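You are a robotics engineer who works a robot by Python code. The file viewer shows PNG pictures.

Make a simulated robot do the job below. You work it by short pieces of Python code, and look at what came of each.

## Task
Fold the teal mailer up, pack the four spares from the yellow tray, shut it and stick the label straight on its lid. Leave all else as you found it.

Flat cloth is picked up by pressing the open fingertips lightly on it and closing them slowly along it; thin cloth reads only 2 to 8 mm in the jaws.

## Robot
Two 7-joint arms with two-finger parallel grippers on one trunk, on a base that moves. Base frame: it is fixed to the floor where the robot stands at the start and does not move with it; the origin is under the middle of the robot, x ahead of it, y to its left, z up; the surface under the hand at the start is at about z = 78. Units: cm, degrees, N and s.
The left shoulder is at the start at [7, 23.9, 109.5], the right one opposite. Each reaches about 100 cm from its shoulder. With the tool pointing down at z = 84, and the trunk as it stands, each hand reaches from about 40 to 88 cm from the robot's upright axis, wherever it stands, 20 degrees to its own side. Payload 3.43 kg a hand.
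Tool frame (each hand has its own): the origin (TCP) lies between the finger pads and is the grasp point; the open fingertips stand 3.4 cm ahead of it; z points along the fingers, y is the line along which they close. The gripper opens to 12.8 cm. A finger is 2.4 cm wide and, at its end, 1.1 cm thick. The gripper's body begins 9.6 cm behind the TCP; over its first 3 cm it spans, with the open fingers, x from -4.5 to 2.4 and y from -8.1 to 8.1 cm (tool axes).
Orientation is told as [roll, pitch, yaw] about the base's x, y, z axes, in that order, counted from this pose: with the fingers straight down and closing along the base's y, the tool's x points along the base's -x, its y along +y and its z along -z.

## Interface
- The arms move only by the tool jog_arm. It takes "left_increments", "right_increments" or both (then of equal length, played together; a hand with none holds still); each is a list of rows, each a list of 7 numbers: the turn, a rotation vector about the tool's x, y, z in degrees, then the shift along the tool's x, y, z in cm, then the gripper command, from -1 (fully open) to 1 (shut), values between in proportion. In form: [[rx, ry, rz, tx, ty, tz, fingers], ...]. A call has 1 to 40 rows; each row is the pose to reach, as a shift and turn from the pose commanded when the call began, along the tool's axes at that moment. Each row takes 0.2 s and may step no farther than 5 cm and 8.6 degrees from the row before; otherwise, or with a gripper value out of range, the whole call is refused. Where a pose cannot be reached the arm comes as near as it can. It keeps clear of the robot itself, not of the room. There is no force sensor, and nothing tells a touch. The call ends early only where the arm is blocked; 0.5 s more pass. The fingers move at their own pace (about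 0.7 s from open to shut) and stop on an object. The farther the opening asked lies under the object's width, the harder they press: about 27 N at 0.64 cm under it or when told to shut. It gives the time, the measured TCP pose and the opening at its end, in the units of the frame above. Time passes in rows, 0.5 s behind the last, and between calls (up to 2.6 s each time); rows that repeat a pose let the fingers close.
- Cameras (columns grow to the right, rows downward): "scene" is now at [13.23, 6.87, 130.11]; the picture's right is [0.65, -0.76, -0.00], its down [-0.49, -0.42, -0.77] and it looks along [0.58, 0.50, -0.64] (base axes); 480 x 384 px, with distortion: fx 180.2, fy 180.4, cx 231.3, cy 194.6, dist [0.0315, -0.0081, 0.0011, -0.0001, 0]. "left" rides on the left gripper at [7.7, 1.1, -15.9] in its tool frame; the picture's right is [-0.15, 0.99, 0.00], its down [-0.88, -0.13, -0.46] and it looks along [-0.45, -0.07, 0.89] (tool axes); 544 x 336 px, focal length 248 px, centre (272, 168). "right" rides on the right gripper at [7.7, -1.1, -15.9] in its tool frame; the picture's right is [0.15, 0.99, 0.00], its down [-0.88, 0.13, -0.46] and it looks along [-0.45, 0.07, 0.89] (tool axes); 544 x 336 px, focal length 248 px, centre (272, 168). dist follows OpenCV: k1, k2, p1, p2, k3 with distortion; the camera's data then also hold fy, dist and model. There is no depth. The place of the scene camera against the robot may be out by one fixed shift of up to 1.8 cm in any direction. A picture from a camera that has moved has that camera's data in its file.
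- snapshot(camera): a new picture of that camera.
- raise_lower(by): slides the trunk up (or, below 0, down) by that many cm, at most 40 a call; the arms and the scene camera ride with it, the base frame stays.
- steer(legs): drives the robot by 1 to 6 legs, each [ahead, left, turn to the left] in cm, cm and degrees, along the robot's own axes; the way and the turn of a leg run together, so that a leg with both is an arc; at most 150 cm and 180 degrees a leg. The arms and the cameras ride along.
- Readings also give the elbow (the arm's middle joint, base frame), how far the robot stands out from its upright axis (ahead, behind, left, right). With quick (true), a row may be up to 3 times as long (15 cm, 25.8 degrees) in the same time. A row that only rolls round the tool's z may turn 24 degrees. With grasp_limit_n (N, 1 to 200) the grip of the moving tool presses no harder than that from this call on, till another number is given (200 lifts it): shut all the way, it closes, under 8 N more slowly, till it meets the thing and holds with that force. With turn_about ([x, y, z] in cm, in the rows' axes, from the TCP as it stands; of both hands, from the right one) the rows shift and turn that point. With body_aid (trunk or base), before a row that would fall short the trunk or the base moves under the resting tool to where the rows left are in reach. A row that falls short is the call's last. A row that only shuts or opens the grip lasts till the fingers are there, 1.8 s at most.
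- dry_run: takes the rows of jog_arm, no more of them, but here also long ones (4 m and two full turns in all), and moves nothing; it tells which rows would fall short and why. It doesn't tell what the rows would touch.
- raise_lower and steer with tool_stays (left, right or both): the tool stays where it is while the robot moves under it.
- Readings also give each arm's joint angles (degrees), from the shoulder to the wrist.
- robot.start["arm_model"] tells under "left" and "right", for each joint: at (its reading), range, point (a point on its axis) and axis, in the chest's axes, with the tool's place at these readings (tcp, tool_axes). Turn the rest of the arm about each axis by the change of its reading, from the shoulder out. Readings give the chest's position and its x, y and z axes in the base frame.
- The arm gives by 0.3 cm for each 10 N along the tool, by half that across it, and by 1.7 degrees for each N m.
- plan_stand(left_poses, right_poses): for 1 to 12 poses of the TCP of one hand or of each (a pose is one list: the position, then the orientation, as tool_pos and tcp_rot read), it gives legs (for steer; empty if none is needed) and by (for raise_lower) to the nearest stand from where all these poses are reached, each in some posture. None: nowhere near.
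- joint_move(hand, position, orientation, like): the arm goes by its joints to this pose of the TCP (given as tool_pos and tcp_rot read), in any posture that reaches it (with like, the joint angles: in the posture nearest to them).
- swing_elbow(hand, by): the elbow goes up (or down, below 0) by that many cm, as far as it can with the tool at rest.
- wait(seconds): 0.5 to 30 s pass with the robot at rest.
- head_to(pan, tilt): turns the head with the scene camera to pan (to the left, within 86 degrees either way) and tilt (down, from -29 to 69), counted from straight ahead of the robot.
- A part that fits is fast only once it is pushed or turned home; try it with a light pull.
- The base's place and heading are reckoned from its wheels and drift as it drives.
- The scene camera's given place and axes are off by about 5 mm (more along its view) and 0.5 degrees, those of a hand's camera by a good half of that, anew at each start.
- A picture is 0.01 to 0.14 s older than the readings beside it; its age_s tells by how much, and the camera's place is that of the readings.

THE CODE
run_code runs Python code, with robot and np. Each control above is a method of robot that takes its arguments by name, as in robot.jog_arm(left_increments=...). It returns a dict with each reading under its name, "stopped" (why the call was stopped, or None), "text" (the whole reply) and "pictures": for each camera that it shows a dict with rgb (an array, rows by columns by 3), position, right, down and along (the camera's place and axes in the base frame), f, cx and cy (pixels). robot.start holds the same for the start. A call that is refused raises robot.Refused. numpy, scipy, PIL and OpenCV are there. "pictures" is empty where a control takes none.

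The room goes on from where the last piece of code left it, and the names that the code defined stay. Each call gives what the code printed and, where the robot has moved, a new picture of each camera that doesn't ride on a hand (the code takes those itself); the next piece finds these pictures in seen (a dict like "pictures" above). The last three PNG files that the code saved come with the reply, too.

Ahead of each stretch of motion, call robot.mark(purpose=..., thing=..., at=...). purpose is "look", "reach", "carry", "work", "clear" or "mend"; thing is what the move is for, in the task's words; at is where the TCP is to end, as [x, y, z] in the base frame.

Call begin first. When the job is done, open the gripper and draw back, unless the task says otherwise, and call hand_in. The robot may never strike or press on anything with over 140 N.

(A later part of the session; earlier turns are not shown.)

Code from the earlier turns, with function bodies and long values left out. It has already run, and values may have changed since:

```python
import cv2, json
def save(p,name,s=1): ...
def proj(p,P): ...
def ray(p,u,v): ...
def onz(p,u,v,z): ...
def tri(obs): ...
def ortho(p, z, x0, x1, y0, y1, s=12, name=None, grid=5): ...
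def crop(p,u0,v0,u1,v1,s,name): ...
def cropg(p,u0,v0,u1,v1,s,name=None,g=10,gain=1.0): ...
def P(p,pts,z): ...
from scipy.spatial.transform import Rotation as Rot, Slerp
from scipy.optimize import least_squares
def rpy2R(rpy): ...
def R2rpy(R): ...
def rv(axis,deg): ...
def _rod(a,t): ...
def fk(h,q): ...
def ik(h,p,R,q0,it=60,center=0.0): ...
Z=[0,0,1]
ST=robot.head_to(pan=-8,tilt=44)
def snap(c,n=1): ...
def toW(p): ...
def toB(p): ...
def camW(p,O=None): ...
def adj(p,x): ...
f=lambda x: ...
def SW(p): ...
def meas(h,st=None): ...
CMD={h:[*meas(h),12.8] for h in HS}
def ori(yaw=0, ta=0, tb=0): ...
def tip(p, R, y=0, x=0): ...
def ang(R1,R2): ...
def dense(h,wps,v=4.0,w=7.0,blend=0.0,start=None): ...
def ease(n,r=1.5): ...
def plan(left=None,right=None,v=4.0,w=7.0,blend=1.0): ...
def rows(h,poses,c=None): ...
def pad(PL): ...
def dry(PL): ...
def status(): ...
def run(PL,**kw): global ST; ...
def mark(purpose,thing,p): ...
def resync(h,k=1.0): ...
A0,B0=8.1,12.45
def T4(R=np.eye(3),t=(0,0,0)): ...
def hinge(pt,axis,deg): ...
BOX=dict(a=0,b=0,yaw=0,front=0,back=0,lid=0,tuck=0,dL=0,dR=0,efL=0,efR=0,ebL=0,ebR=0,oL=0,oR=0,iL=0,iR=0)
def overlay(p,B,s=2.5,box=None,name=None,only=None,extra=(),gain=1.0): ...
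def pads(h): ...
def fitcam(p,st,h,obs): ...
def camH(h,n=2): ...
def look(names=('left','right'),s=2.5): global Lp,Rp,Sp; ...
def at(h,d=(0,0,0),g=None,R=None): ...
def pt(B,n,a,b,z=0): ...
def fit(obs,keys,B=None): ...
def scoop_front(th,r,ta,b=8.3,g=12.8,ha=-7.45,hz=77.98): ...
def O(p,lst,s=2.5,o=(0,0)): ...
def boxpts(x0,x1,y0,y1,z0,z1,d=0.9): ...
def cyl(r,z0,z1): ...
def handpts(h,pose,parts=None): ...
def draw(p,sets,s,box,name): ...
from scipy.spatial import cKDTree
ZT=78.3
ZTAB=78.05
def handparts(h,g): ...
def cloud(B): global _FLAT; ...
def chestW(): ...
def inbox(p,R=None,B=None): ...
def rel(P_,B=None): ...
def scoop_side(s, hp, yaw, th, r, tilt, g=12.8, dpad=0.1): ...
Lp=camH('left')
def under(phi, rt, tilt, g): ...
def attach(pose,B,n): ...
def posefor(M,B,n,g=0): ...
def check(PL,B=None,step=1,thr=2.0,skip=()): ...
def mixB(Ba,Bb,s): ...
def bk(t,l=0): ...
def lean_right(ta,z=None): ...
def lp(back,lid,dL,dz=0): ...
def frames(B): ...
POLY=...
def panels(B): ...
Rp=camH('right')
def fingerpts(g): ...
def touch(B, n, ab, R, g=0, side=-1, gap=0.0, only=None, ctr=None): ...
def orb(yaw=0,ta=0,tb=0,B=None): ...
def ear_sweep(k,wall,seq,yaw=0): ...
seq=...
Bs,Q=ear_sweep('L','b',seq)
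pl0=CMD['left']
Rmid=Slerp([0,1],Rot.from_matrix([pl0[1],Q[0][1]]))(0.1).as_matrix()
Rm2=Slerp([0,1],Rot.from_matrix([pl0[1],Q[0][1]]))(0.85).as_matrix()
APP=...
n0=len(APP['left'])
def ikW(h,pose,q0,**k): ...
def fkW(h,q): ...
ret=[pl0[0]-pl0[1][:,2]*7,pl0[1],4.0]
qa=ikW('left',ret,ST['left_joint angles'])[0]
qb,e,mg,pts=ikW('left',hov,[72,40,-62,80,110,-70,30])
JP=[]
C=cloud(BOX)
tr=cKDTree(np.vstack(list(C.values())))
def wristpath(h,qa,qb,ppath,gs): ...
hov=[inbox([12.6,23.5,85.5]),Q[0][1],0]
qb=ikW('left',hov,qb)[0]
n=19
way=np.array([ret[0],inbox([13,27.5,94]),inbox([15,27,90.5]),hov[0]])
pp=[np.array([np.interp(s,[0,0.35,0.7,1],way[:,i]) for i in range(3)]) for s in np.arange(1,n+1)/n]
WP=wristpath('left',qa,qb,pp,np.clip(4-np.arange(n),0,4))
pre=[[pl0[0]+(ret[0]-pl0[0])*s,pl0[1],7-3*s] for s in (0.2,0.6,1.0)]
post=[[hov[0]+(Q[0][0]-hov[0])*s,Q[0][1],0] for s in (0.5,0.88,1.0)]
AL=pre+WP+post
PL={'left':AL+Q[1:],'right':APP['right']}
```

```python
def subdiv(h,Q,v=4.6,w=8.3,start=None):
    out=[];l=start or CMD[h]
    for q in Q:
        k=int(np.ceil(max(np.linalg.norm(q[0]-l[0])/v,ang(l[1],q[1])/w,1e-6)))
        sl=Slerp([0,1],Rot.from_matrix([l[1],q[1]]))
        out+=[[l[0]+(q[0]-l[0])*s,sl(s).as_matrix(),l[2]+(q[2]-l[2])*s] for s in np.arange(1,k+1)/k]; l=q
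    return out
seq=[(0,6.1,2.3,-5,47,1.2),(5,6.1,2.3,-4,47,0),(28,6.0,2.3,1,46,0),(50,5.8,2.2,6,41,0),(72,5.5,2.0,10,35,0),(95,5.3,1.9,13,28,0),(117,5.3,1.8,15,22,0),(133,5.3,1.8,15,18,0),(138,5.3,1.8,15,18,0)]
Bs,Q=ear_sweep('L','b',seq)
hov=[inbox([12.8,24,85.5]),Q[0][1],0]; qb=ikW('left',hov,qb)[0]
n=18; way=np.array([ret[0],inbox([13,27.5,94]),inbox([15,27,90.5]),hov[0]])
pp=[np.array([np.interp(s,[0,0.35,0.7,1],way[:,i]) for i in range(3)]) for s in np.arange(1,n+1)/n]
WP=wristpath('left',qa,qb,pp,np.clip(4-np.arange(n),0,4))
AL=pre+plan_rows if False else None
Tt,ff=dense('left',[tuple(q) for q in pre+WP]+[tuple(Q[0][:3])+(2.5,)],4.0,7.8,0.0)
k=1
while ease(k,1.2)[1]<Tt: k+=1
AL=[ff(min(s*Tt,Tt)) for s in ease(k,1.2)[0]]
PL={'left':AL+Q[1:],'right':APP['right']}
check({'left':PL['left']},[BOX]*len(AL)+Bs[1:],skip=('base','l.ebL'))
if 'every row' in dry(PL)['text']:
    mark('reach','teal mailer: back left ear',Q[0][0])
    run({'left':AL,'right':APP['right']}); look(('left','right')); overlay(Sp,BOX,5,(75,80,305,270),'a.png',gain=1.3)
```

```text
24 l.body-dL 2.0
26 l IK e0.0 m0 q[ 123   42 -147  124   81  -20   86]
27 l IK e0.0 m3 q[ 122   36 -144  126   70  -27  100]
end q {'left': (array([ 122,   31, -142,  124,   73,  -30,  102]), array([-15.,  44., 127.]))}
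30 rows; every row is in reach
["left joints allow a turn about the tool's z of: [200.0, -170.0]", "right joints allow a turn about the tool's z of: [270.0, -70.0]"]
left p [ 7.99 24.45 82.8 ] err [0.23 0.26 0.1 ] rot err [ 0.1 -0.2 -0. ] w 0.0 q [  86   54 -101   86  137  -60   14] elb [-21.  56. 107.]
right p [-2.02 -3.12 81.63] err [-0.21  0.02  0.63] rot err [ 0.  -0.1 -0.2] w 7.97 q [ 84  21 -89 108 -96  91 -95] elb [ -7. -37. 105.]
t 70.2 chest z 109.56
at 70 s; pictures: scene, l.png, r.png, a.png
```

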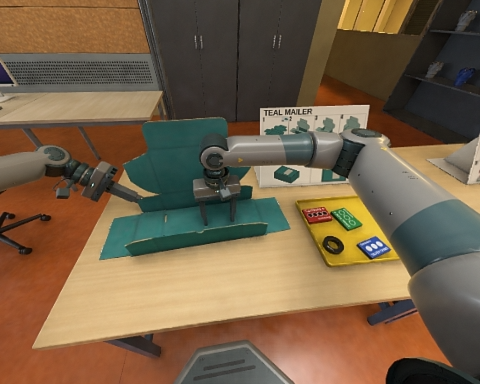

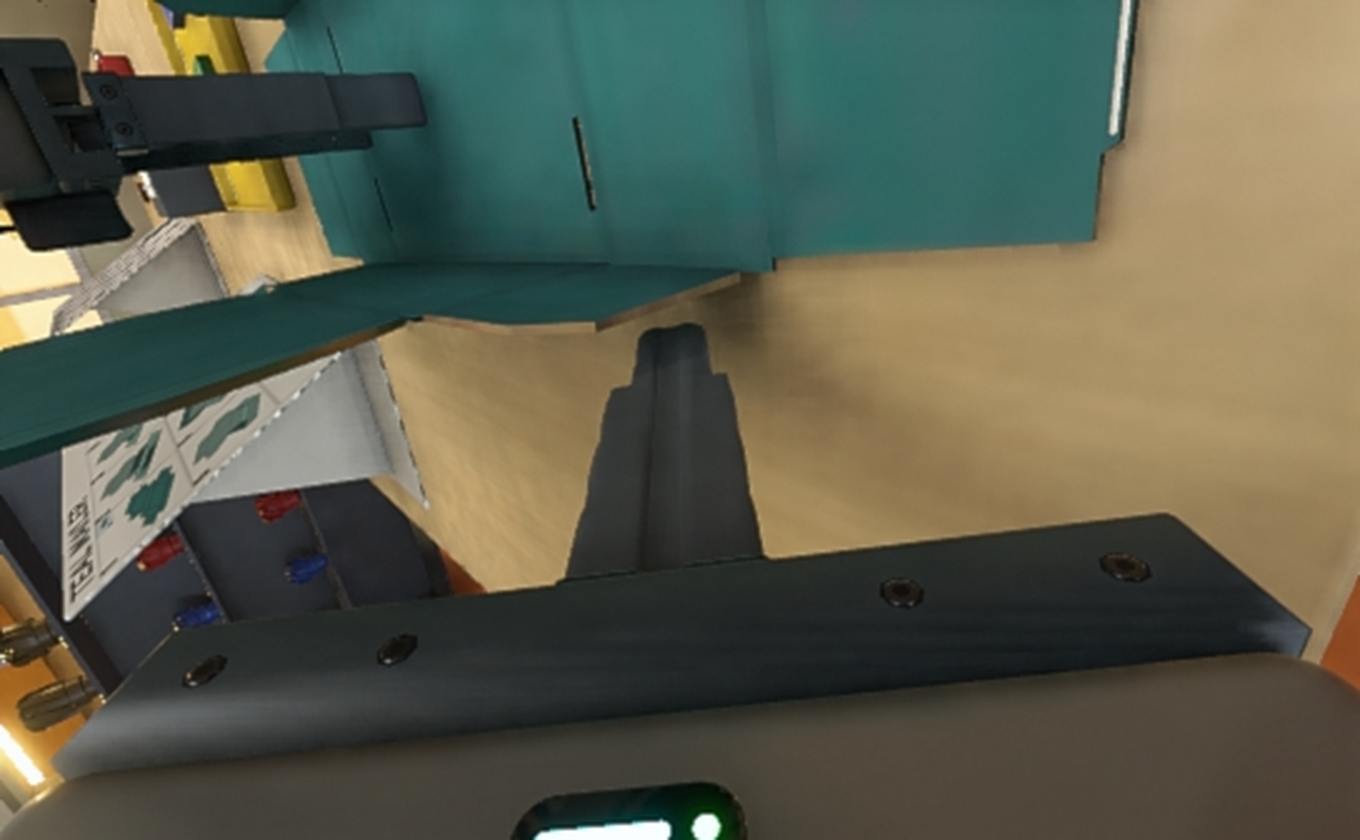

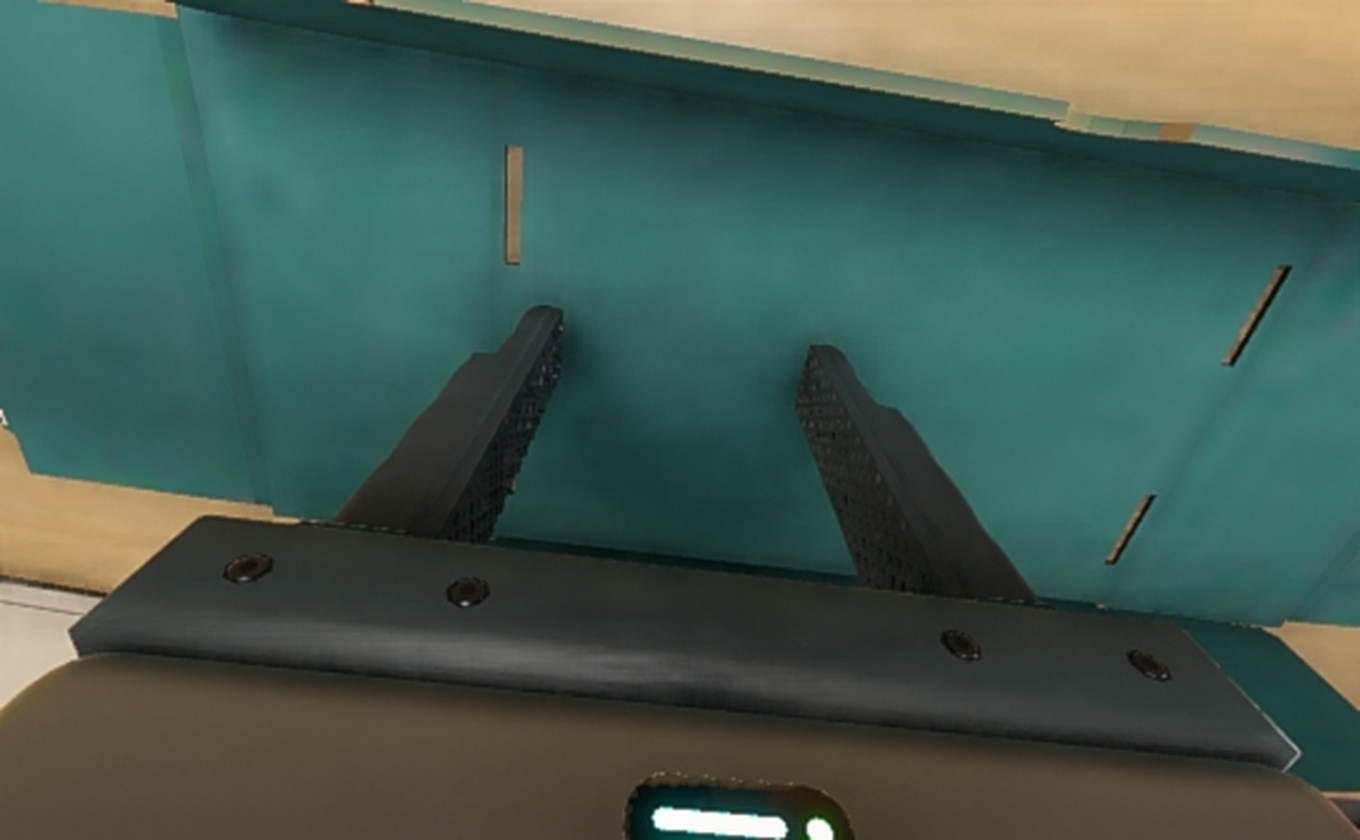

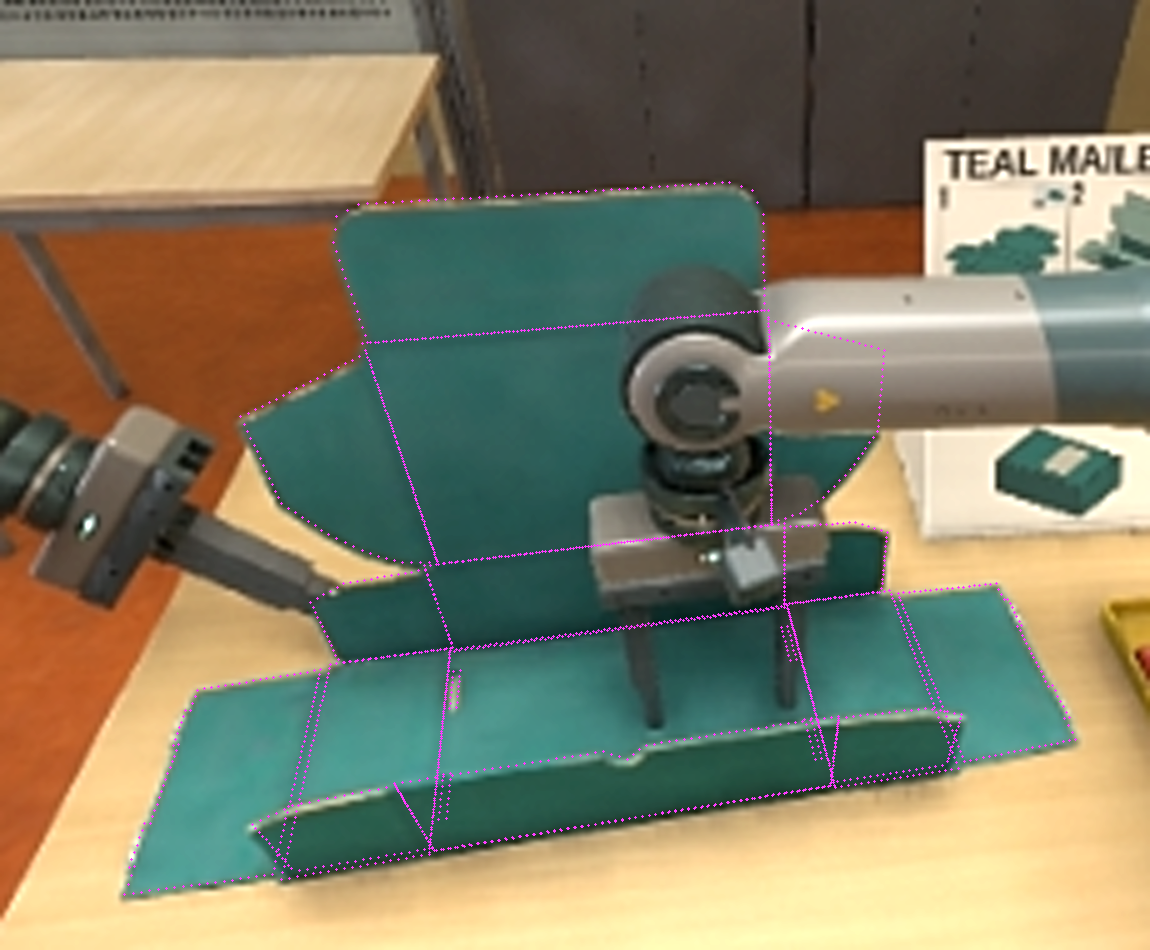

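```python
Rq=orb(0,8,-22)
back_out=[[tip(inbox([2.6,11.5,80.6]),orb(0,13,-19)),orb(0,13,-19),0],[tip(inbox([0.8,15,81]),Rq),Rq,0],[tip(inbox([-1.5,18.5,81.3]),orb(0,4,-22)),orb(0,4,-22),0]]
mark('work','teal mailer: back left ear',Q[-1][0])
run({'left':subdiv('left',Q[1:]+[Q[-1]]+back_out)}); look(('left','right')); overlay(Sp,dict(BOX,ebL=86),5,(75,80,305,270),'a.png',gain=1.3)
```

```text
["left joints allow a turn about the tool's z of: [230.0, -110.0]"]
left p [-4.73 22.59 84.37] err [ 0.17  0.09 -0.07] rot err [-0.1 -0.2 -0.2] w 0.0 q [ 107   59 -117  125   96  -53   64] elb [-24.  59. 115.]
right p [-2.05 -3.09 81.63] err [-0.25  0.05  0.63] rot err [0.  0.  0.1] w 8.01 q [ 84  21 -88 108 -96  91 -95] elb [ -7. -37. 105.]
t 73.3 chest z 109.43
at 73 s; pictures: scene, l.png, r.png, a.png
```

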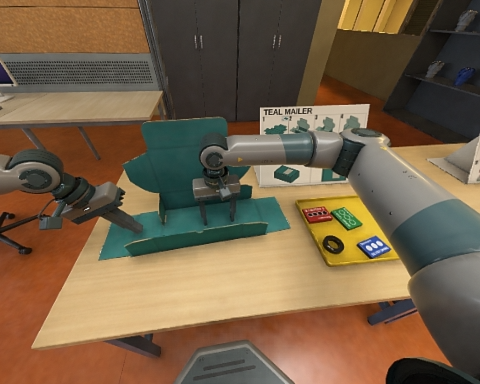

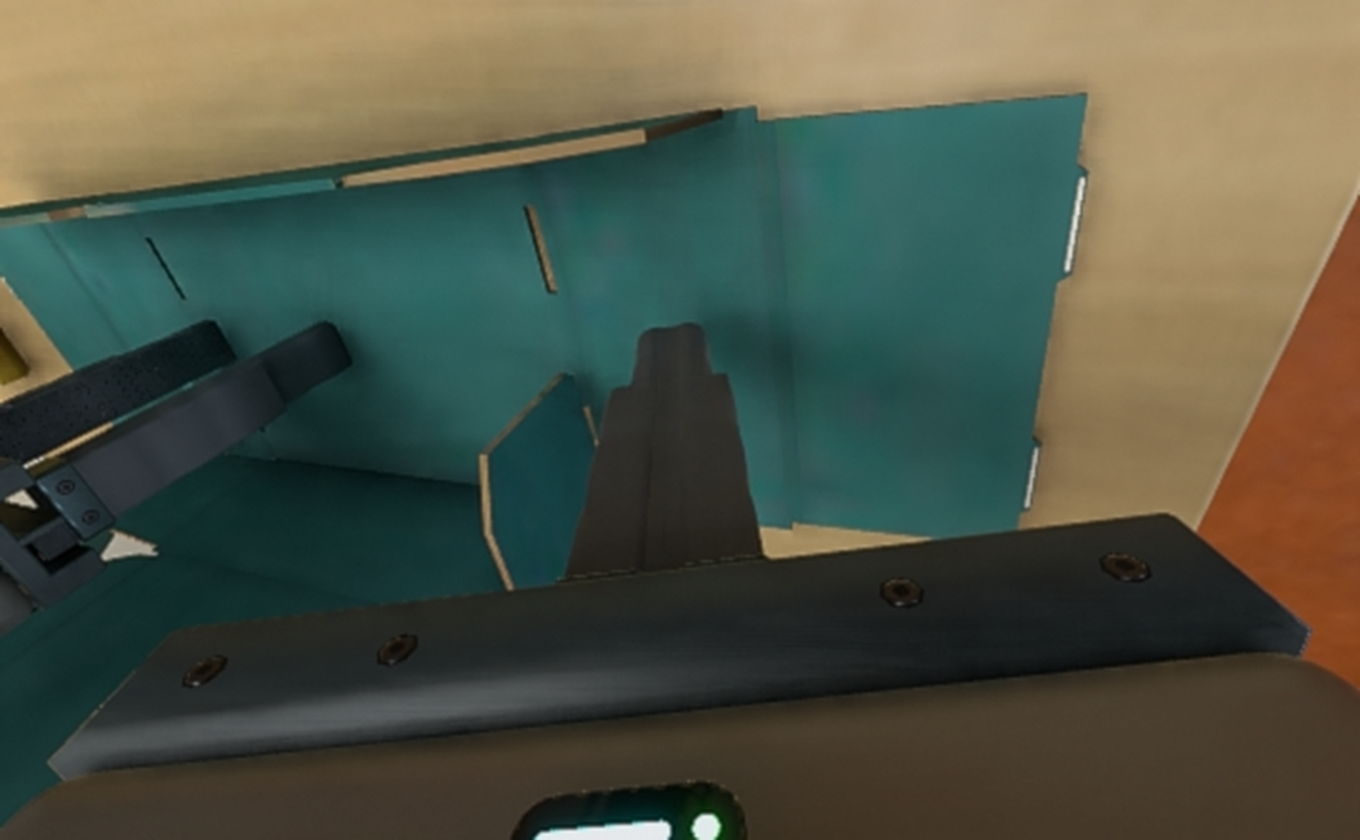

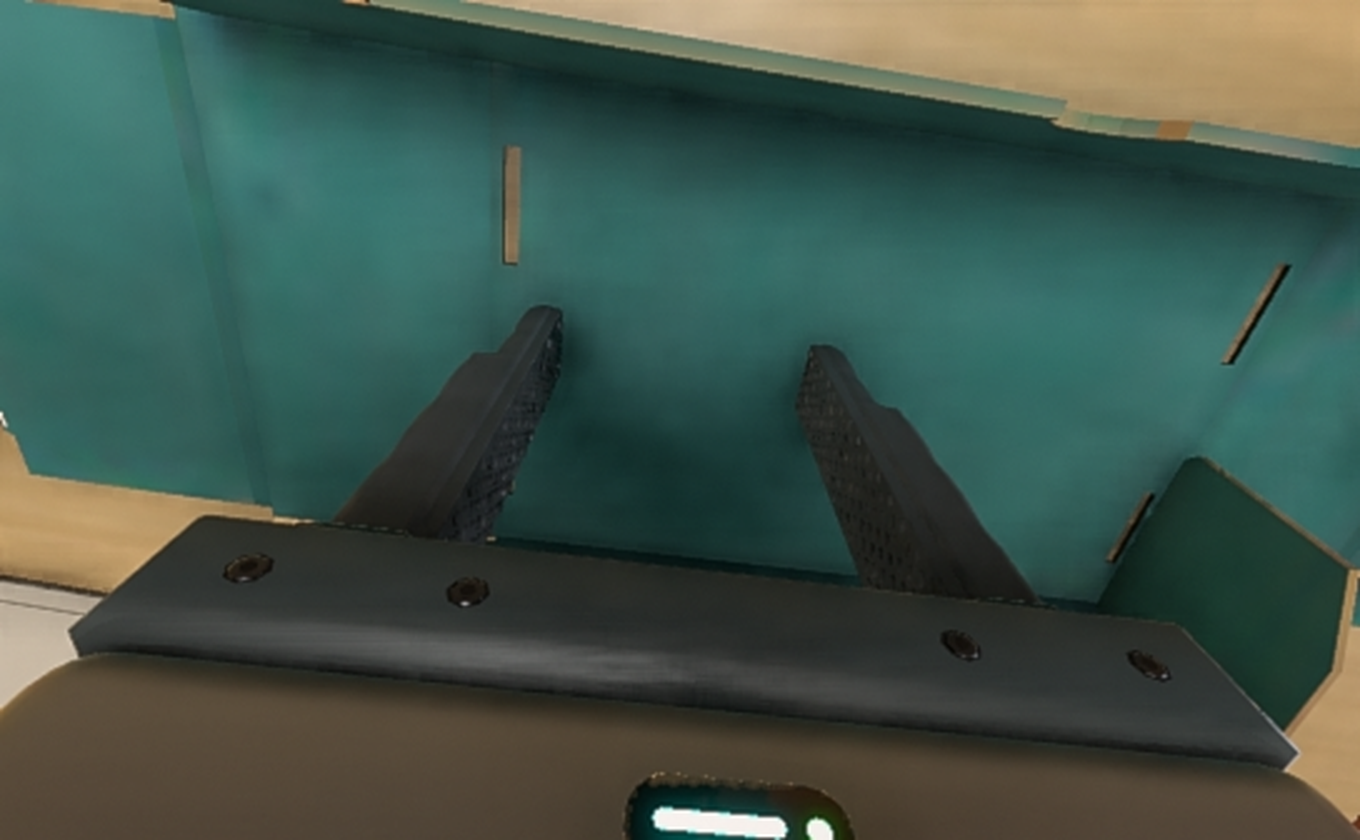

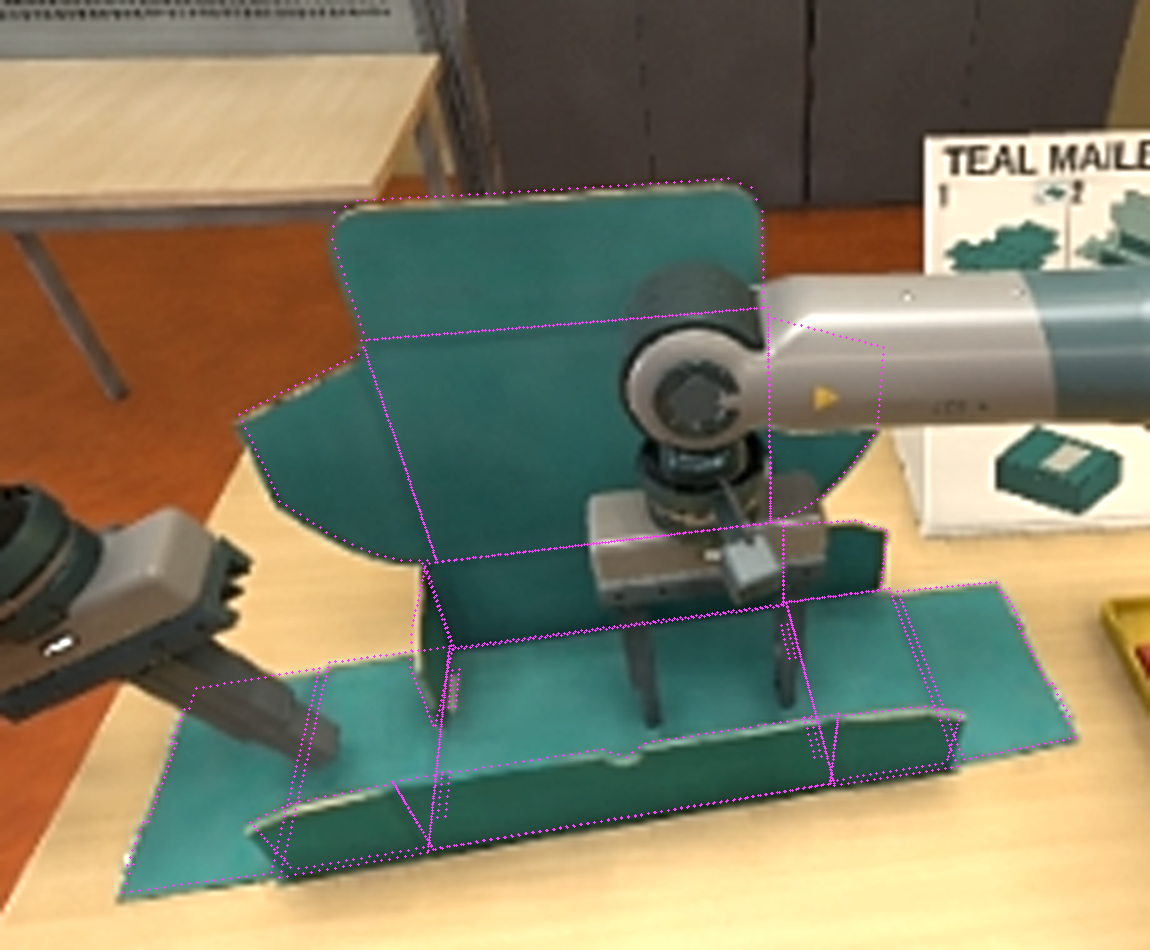

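```python
oR=O(Rp,[('base',-5.95,-11.85,512,147),('base',-2.65,-11.85,510,264),('base',-5.95,11.85,1284,265),('base',-2.65,11.85,1228,364),('base',2.65,11.85,1149,494),('base',5.95,11.85,1111,563),('iR',7.5,-29.1,30,471),('ebL',14.35,19.9,1347,569),('ebL',8.8,19.9,1197,458),('ebL',15.6,17.45,1331,671),('front',-16.15,-1.18,1062,118)])
oL=O(Lp,[('base',-5.95,11.85,529,206),('base',-2.65,11.85,553,292),('iL',-7.5,29.1,1087,94),('oL',-8.25,20.65,756,106),('oL',8.25,20.65,792,529),('base',-5.95,-11.85,148,238),('base',-2.65,-11.85,184,298),('ebL',14.35,19.9,480,456),('ebL',15.6,17.45,484,533),('ebL',8.8,19.9,562,374),('efL',-14.35,19.9,646,141),('efL',-8.8,19.9,721,118)])
BR=fit(oR,['a','b','yaw','front','back','ebL'],dict(BOX,ebL=90));BL=fit(oL,['a','b','yaw','front','back','ebL'],dict(BOX,ebL=90))
```

```text
{'a': -2.19, 'b': 3.17, 'yaw': 3.24, 'front': 86.53, 'back': 87.63, 'ebL': 92.04} res [ 2.3  0.1  2.  -1.  -0.6  0.6 -1.1 -0.1 -0.1 -0.1 -0.9 -0.4  2.3 -1.2 -0.3  0.4  0.2 -0.7  0.2 -0.2 -2.2 -0.8]
{'a': -2.17, 'b': 3.32, 'yaw': 3.5, 'front': 85.75, 'back': 86.22, 'ebL': 92.09} res [ 0.7 -0.5  0.3 -1.2 -2.   0.5 -1.   0.1 -0.9 -2.   2.8 -0.9  2.6 -1.   0.2  0.3  1.2 -0.1 -1.2 -1.2  0.6 -0.2  1.3  0.6]
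at 73 s; pictures: none, as the robot has not moved
```

```python
BOX.update(a=-2.18,b=3.2,yaw=3.3,front=86,back=87,ebL=92)
seq=[(0,6.2,2.0,6,15,0.9),(8,6.0,2.0,6,15,0),(32,5.7,1.9,4,16,0),(56,5.5,1.9,1,16,0),(80,5.3,1.8,-2,16,0),(103,5.3,1.8,-5,16,0),(121,5.3,1.8,-7,16,0),(131,5.3,1.8,-7,16,0),(134,5.3,1.8,-7,16,0)]
Bs,Q=ear_sweep('L','f',seq)
def tp(p,ta,tb,g=0,yaw=0): R=orb(yaw,ta,tb); return [tip(inbox(p),R),R,g]
go1=[tp([-4,21.5,81],5,-19),tp([-7.3,22.9,80.7],6,-16),tp([-10.3,22.0,80.5],6,-15)]
out=[tp([-2.6,11.5,80.6],-5,-15),tp([-1.2,15.5,81],-3,-12)]
def hingeW(s,b,z,a=0.0): return inbox([a,s*b,z])
first=scoop_side(1,hingeW(1,21.1,78.1),BOX['yaw'],0,8.75,1.5)
fin=[tp([-0.4,19.5,81],-1,-7,3),tp([0,22.5,80.4],0,-3,8),[first[0]+[0,0,1.3],first[1],12.8],[first[0]+[0,0,0.9],first[1],12.8]]
A=subdiv('left',go1+Q+[Q[-1]]+out+fin)
Bl=[BOX]*4+Bs+[dict(BOX,efL=88)]*10
check({'left':A},Bl,skip=('l.efL',))
if 'every row' in dry({'left':A})['text']:
    mark('work','teal mailer: front left ear',Q[-1][0])
    run({'left':A}); look(('left','right')); BOX['efL']=88; overlay(Sp,BOX,5,(75,80,305,270),'a.png',gain=1.3)
```

```text
2 l IK e0.0 m2 q[ 111   67 -121  142   83  -60   78]
3 l IK e0.0 m1 q[ 109   60 -121  143   79  -59   87]
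end q {'left': (array([ 110,   50, -124,  119,   94,  -67,   68]), array([-20.,  54., 118.]))}
19 rows; every row is in reach
["left joints allow a turn about the tool's z of: [240.0, -100.0]"]
left p [-3.68 26.94 82.51] err [-0.15  0.24  0.04] rot err [0.1 0.  0. ] w 12.8 q [ 110   50 -122  120   94  -68   68] elb [-20.  55. 118.]
right p [-2.05 -3.07 81.63] err [-0.24  0.07  0.63] rot err [ 0.  0. -0.] w 8.01 q [ 84  21 -88 108 -96  91 -95] elb [ -7. -37. 105.]
t 77.6 chest z 109.43
at 78 s; pictures: scene, l.png, r.png, a.png
```

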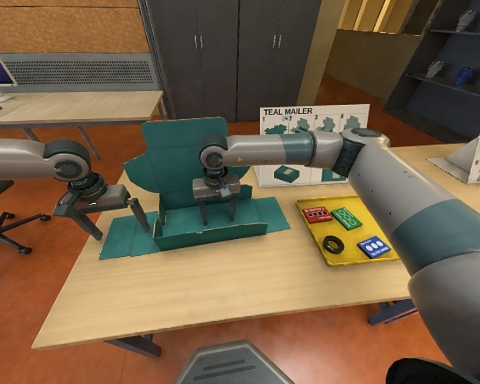

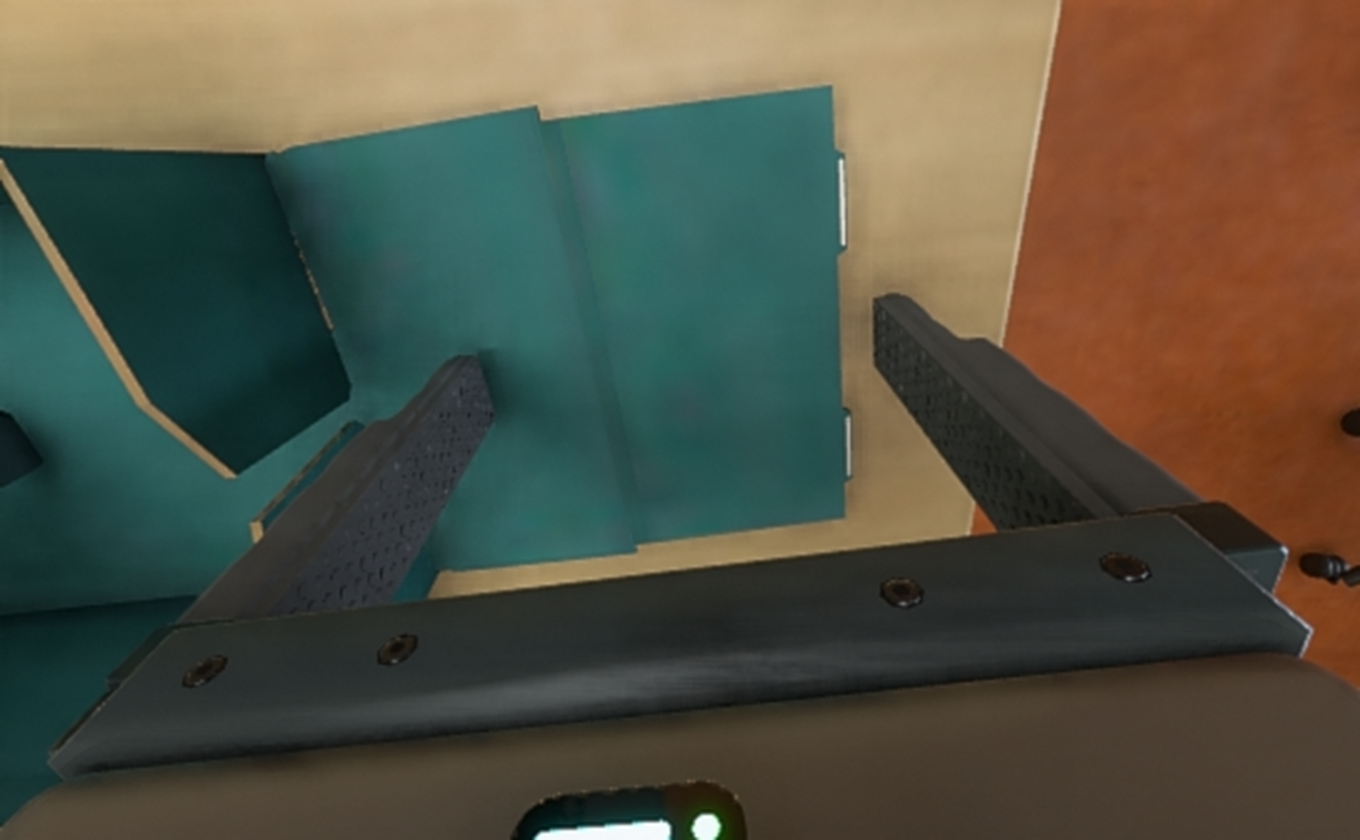

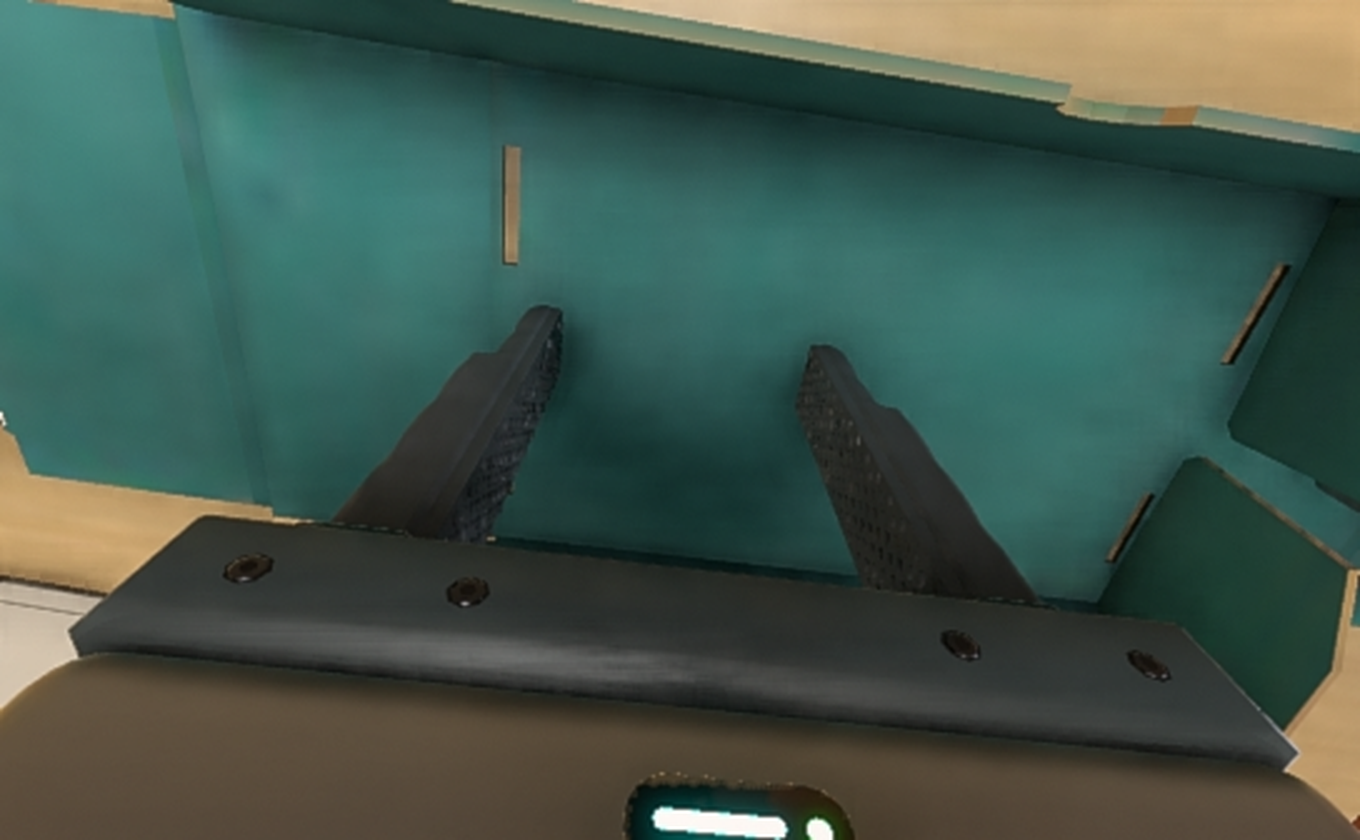

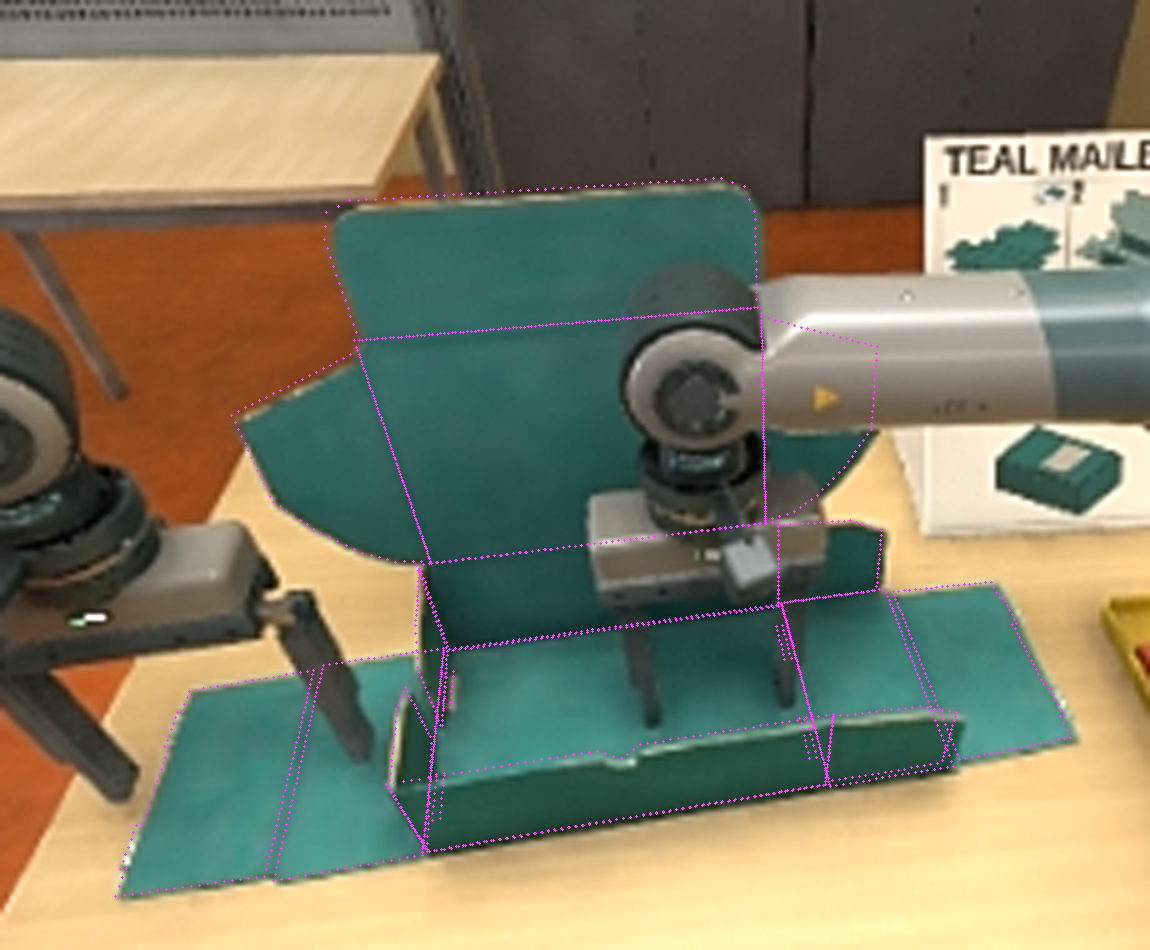

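```python
oL=O(Lp,[('iL',-7.5,29.1,831,86),('iL',7.5,29.1,844,517),('oL',-8.25,20.65,537,106),('oL',8.25,20.65,636,551),('efL',-14.35,19.9,236,473),('efL',-15.6,17.45,146,402),('ebL',14.35,19.9,259,520)])
BL=fit(oL,['a','b','yaw','front','efL','ebL'])
for x,y in ((831,86),(844,517),(839,330)): print(rel(onz(Lp,(x+.5)/2.5-.5,(y+.5)/2.5-.5,78.3)))
p,R=meas('left'); print('pad',rel(p+R@[0,6.4,3.4]))
def side_edge(k,be,inter,tilt,edge=29.1,hz=78.07,al=0,a=0.0):
    # pad tip on the free edge of the roll-over panel at fold angle be, pushed in by inter beyond visual contact
    s=1 if k=='L' else -1; B=dict(BOX); B['i'+k]=be; B['o'+k]=al
    P_=pt(B,'i'+k,a,s*(edge-0.17-inter),-0.1); P_[2]+=hz-(ZT-0.1)
    R=orb(0,0,-s*tilt); return B,[P_-R@np.array([0,s*6.4,3.3]),R,12.8]
def side_push(k,n,al,be,flat_b,tilt,gap=0.0,g=12.8,a=0.0):
    s=1 if k=='L' else -1; B=dict(BOX); B['i'+k]=be; B['o'+k]=al
    P_=pt(B,n+k,a,s*flat_b,-0.2-gap); R=orb(0,0,-s*tilt); return B,[P_-R@np.array([0,s*g/2,3.4]),R,g]
```

```text
{'a': -2.1, 'b': 3.24, 'yaw': 3.12, 'front': 84.47, 'efL': 87.92, 'ebL': 90.75} res [ 0.   0.7 -0.3 -1.4  0.   0.1 -0.2 -0.7 -0.7 -0.3  0.8 -0.2  0.1  0.7]
[-7.37 29.16 78.3 ]
[ 7.85 29.14 78.3 ]
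[ 0.01 29.17 78.3 ]
pad [-0.14 30.11 78.95]
at 78 s; pictures: none, as the robot has not moved
```

```python
def touchdown(h,k,edge):
    s=1 if k=='L' else -1
    q=side_edge(k,0,-0.55,1.5,edge,hz=77.8)[1]
    run({h:[[q[0]+[0,0,0.45],q[1],12.8],q]}); p,R=meas(h); z=(p+R@[0,s*6.4,3.4])[2]; print('table at',z); return z
def prefold(k,hz,edge,bmax):
    S=[side_edge(k,*x,edge=edge,hz=hz) for x in ((0,0.12,1.5),(0,0.52,1.5),(3.5,0.58,2.3),(11,0.65,5.5),(20,0.72,11),(29,0.77,16),(37,0.8,19),(50,0.85,21))]
    S+=[side_push(k,'i',0,*x) for x in ((64,27.9,22,-0.15),(80,27.5,22),(98,27.3,22),(116,27.2,22),(133,27.2,23),(147,27.2,24),(bmax,27.2,25),(bmax+0.5,27.2,25),(140,27.3,25),(112,27.4,25),(84,27.4,25,0.3),(60,27.0,25,0.6))]
    return [b for b,q in S],[q for b,q in S]
Bs,Q=prefold('L',78.07,29.16,155)
for q in Q: print(rel(q[0]+q[1]@[0,6.4,3.3]),end=' ')
check({'left':Q},Bs,skip=('l.iL',)); dry({'left':Q});
```

```text
[ 0.   28.87 78.07] [-0.   28.47 78.07] [-0.   28.4  78.53] [ 0.   28.21 79.49] [-0.   27.84 80.58] [ 0.   27.33 81.61] [ 0.   26.76 82.45] [-0.   25.62 83.62] [ 0.   24.06 84.63] [-0.   22.31 84.84] [-0.   20.31 84.77] [ 0.   18.45 84.21] [ 0.   16.9  83.27] [ 0.   15.87 82.19] [-0.   15.42 81.47] [ 0.   15.39 81.43] [ 0.   16.28 82.82] [ 0.   18.78 84.55] [ 0.   22.16 84.79] [ 0.   24.68 83.24] 0 l.f--oL 0.1
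1 l.f--oL 0.2
2 l.f--oL 0.8
end q {'left': (array([ 109,   60, -113,  118,  110,  -59,   54]), array([-25.,  59., 116.]))}
20 rows; every row is in reach
at 78 s; pictures: scene
```

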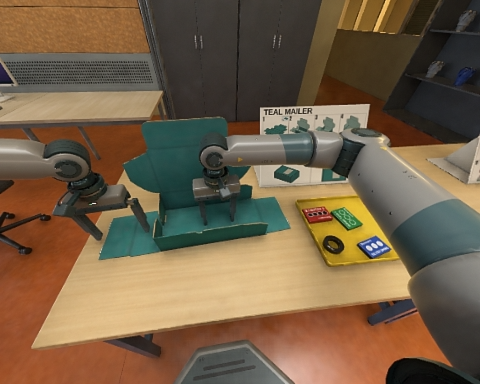

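```python
mark('work','teal mailer: left roll-over panel',Q[14][0])
hz=touchdown('left','L',29.16)
Bs,Q=prefold('L',hz,29.16,155)
run({'left':Q[:7]}); look(('left',))
```

```text
["left joints allow a turn about the tool's z of: [240.0, -100.0]"]
left p [-3.59 26.47 81.39] err [-0.08  0.08  0.12] rot err [0.3 0.  0. ] w 12.79 q [ 109   50 -122  120   92  -68   69] elb [-19.  54. 118.]
right p [-2.05 -3.07 81.63] err [-0.24  0.07  0.63] rot err [ 0.  -0.1 -0. ] w 8.01 q [ 84  21 -88 108 -96  91 -95] elb [ -7. -37. 105.]
t 78.2 chest z 109.45
table at 77.85671418893205
["left joints allow a turn about the tool's z of: [230.0, -120.0]"]
left p [-3.28 25.09 87.47] err [0.16 0.14 0.03] rot err [0.8 0.1 0. ] w 12.8 q [ 110   58 -115  119  105  -62   58] elb [-25.  59. 117.]
right p [-2.03 -3.06 81.63] err [-0.23  0.08  0.63] rot err [ 0.  0. -0.] w 8.02 q [ 84  21 -89 108 -96  91 -95] elb [ -7. -37. 105.]
t 80.2 chest z 109.5
at 80 s; pictures: scene, l.png
```

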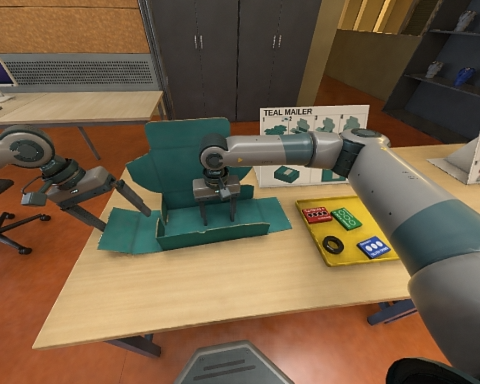

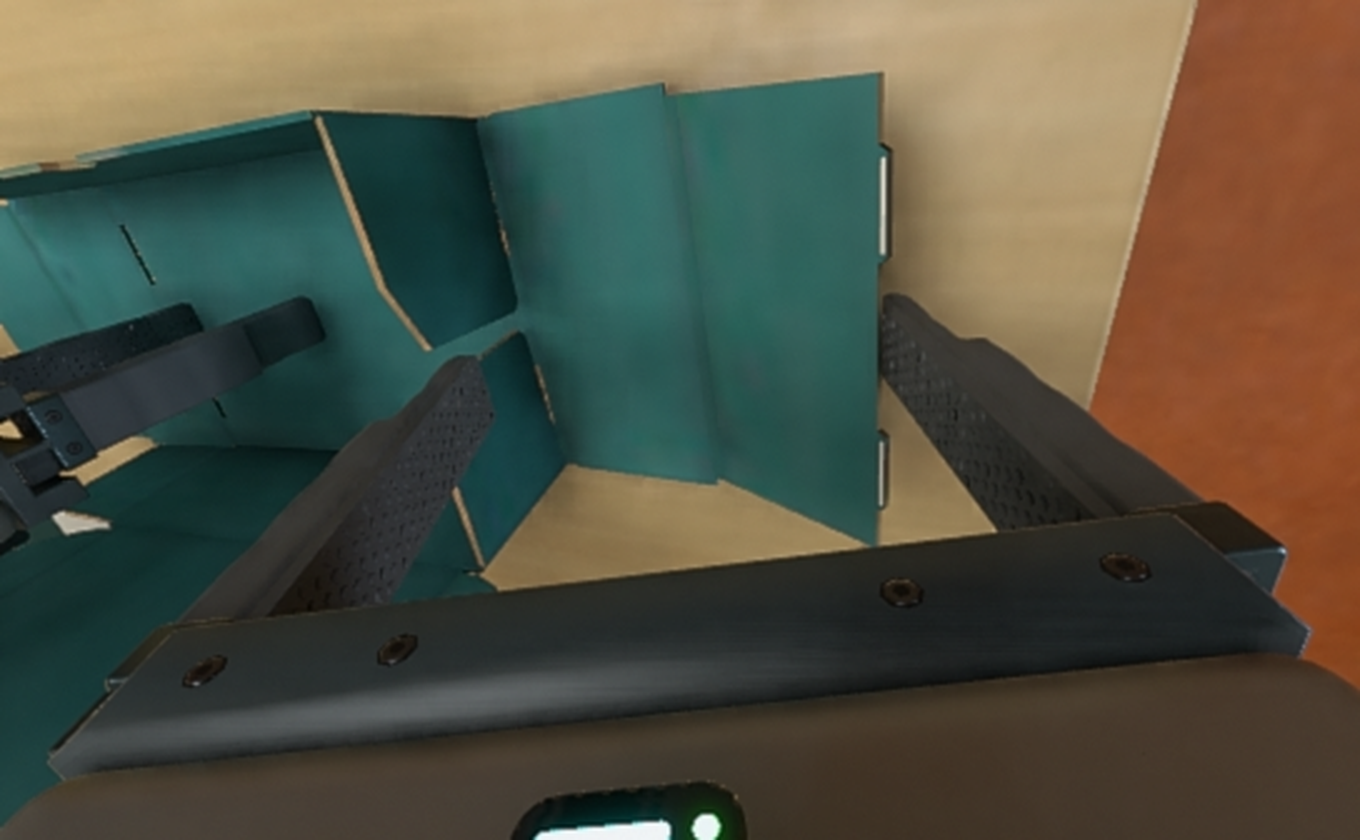

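```python
oL=O(Lp,[('iL',-7.5,29.1,879,72),('iL',7.5,29.1,873,545),('oL',-8.25,20.65,662,83),('oL',8.25,20.65,717,483),('efL',-14.35,19.9,431,349),('efL',-15.6,17.45,386,287),('base',-5.95,-11.85,122,225),('base',-2.65,-11.85,155,283),('efL',-15.95,12.2,321,116)])
BL=fit(oL,['a','b','yaw','front','efL','iL','oL'],dict(BOX,iL=35))
BOX.update(a=BL['a'],b=BL['b'],yaw=BL['yaw'],front=84.5)
S=[side_edge('L',50,0.25,21,29.1,hz=77.9)]+[side_push('L','i',0,*x) for x in ((64,28.3,22,-0.1),(80,27.7,22),(98,27.3,22),(116,27.2,22),(133,27.2,23),(147,27.2,24),(155,27.2,25),(155.5,27.2,25),(140,27.3,25),(112,27.4,25),(84,27.4,25,0.3),(60,27.0,25,0.6))]
Q=[q for b,q in S]; print(CMD['left'][0],[np.round(q[0],1) for q in Q[:3]])
run({'left':Q}); look(('left',)); cropg(Sp,75,110,300,265,5,'a.png',gain=1.3)
```

```text
{'a': -2.02, 'b': 2.51, 'yaw': 3.21, 'front': 85.35, 'efL': 88.21, 'iL': 23.52, 'oL': 7.82} res [-0.8  1.   1.  -0.5 -0.5 -0.4 -0.5 -0.3  0.2 -0.8 -0.3  0.6  2.3 -1.2  1.5 -1.  -0.3  0. ]
[-3.43 24.95 87.44] [array([-3.2, 23.7, 89.2]), array([-3.1, 22.1, 90.4]), array([-3. , 20.1, 90.5])]
["left joints allow a turn about the tool's z of: [230.0, -130.0]"]
left p [-3.19 22.93 88.91] err [-0.04  0.17 -0.03] rot err [-0.   0.1 -0.1] w 12.8 q [ 109   60 -113  119  110  -59   54] elb [-25.  59. 116.]
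right p [-1.9  -2.87 81.68] err [-0.1   0.28  0.68] rot err [ 0.  0. -0.] w 8.01 q [ 84  21 -88 108 -96  91 -95] elb [ -7. -37. 105.]
t 83.2 chest z 109.43
at 83 s; pictures: scene, l.png, a.png
```

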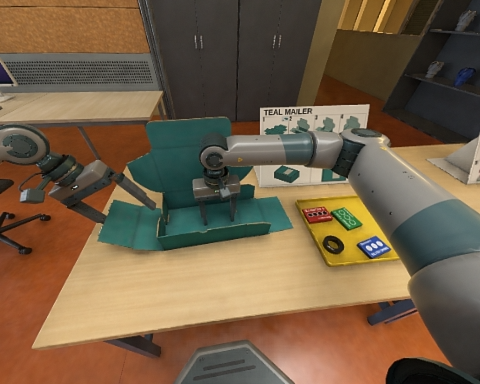

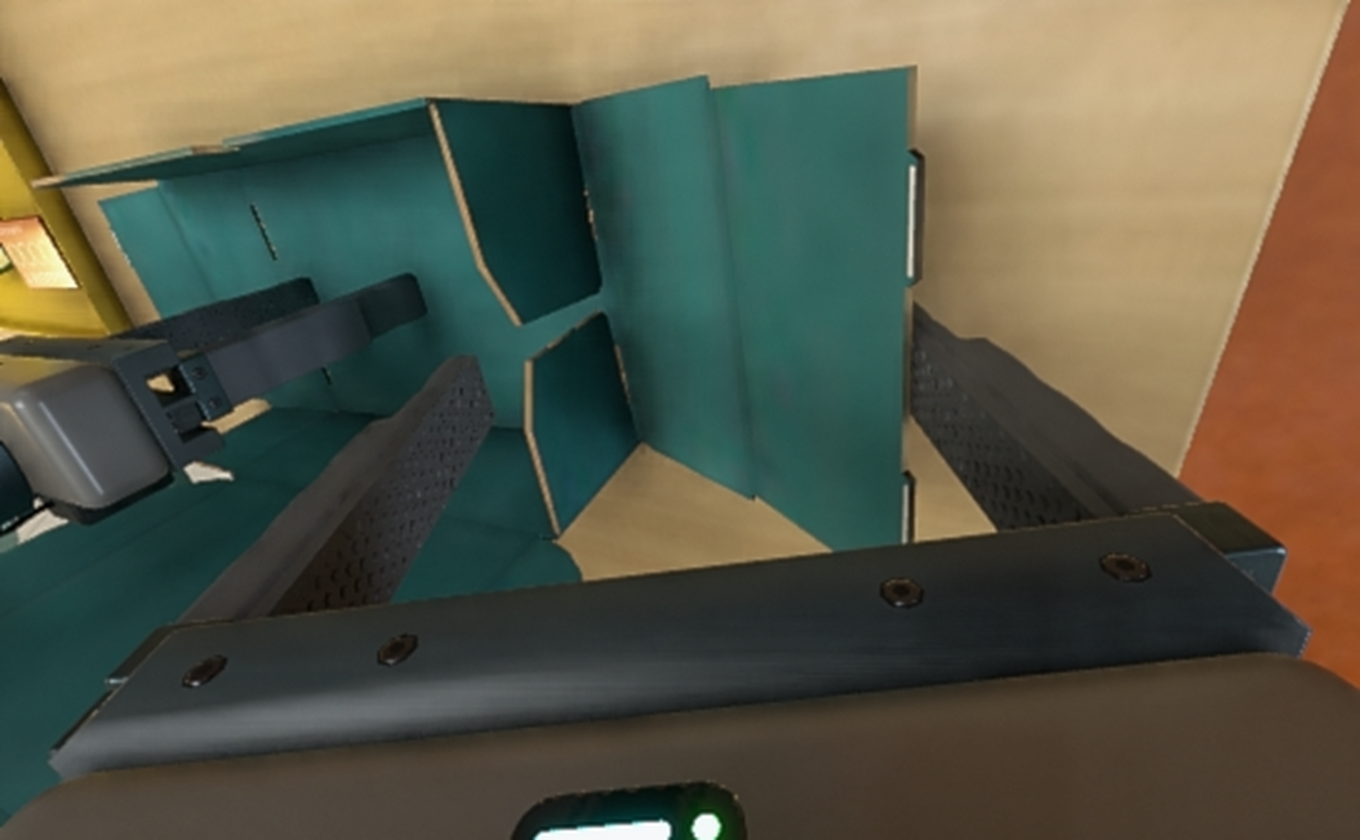

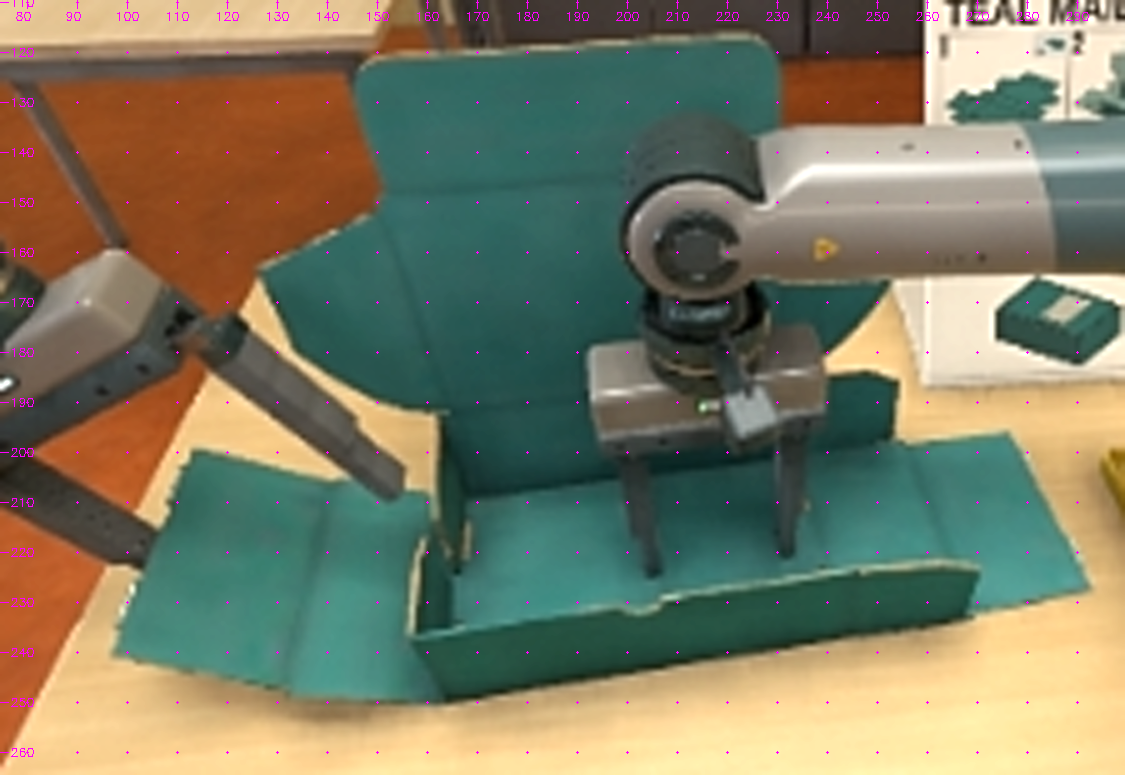

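```python
oL=O(Lp,[('iL',-7.5,29.1,906,67),('oL',-8.25,20.65,704,76),('oL',8.25,20.65,753,497),('efL',-14.35,19.9,522,324),('efL',-15.6,17.45,483,263),('base',-5.95,-11.85,252,205),('base',-2.65,-11.85,275,259),('efL',-15.95,12.2,433,103),('ebL',14.35,19.9,531,362),('ebL',15.95,12.2,558,535)])
BL=fit(oL,['a','b','yaw','front','back','efL','ebL','iL','oL'],dict(BOX,iL=15,oL=25))
Rp=camH('right'); save(Rp,'r.png',2.5)
```

```text
{'a': -1.87, 'b': 2.17, 'yaw': 3.43, 'front': 85.01, 'back': 86.29, 'efL': 87.11, 'ebL': 89.13, 'iL': 10.77, 'oL': 25.36} res [ 0.1  0.7 -0.4 -0.4 -0.3 -1.1  0.  -0.7 -0.   0.7  1.3 -0.3  1.5 -0.3 -0.6 -0.1 -0.   0.4  0.3 -0.8]
at 83 s; pictures: r.png
```

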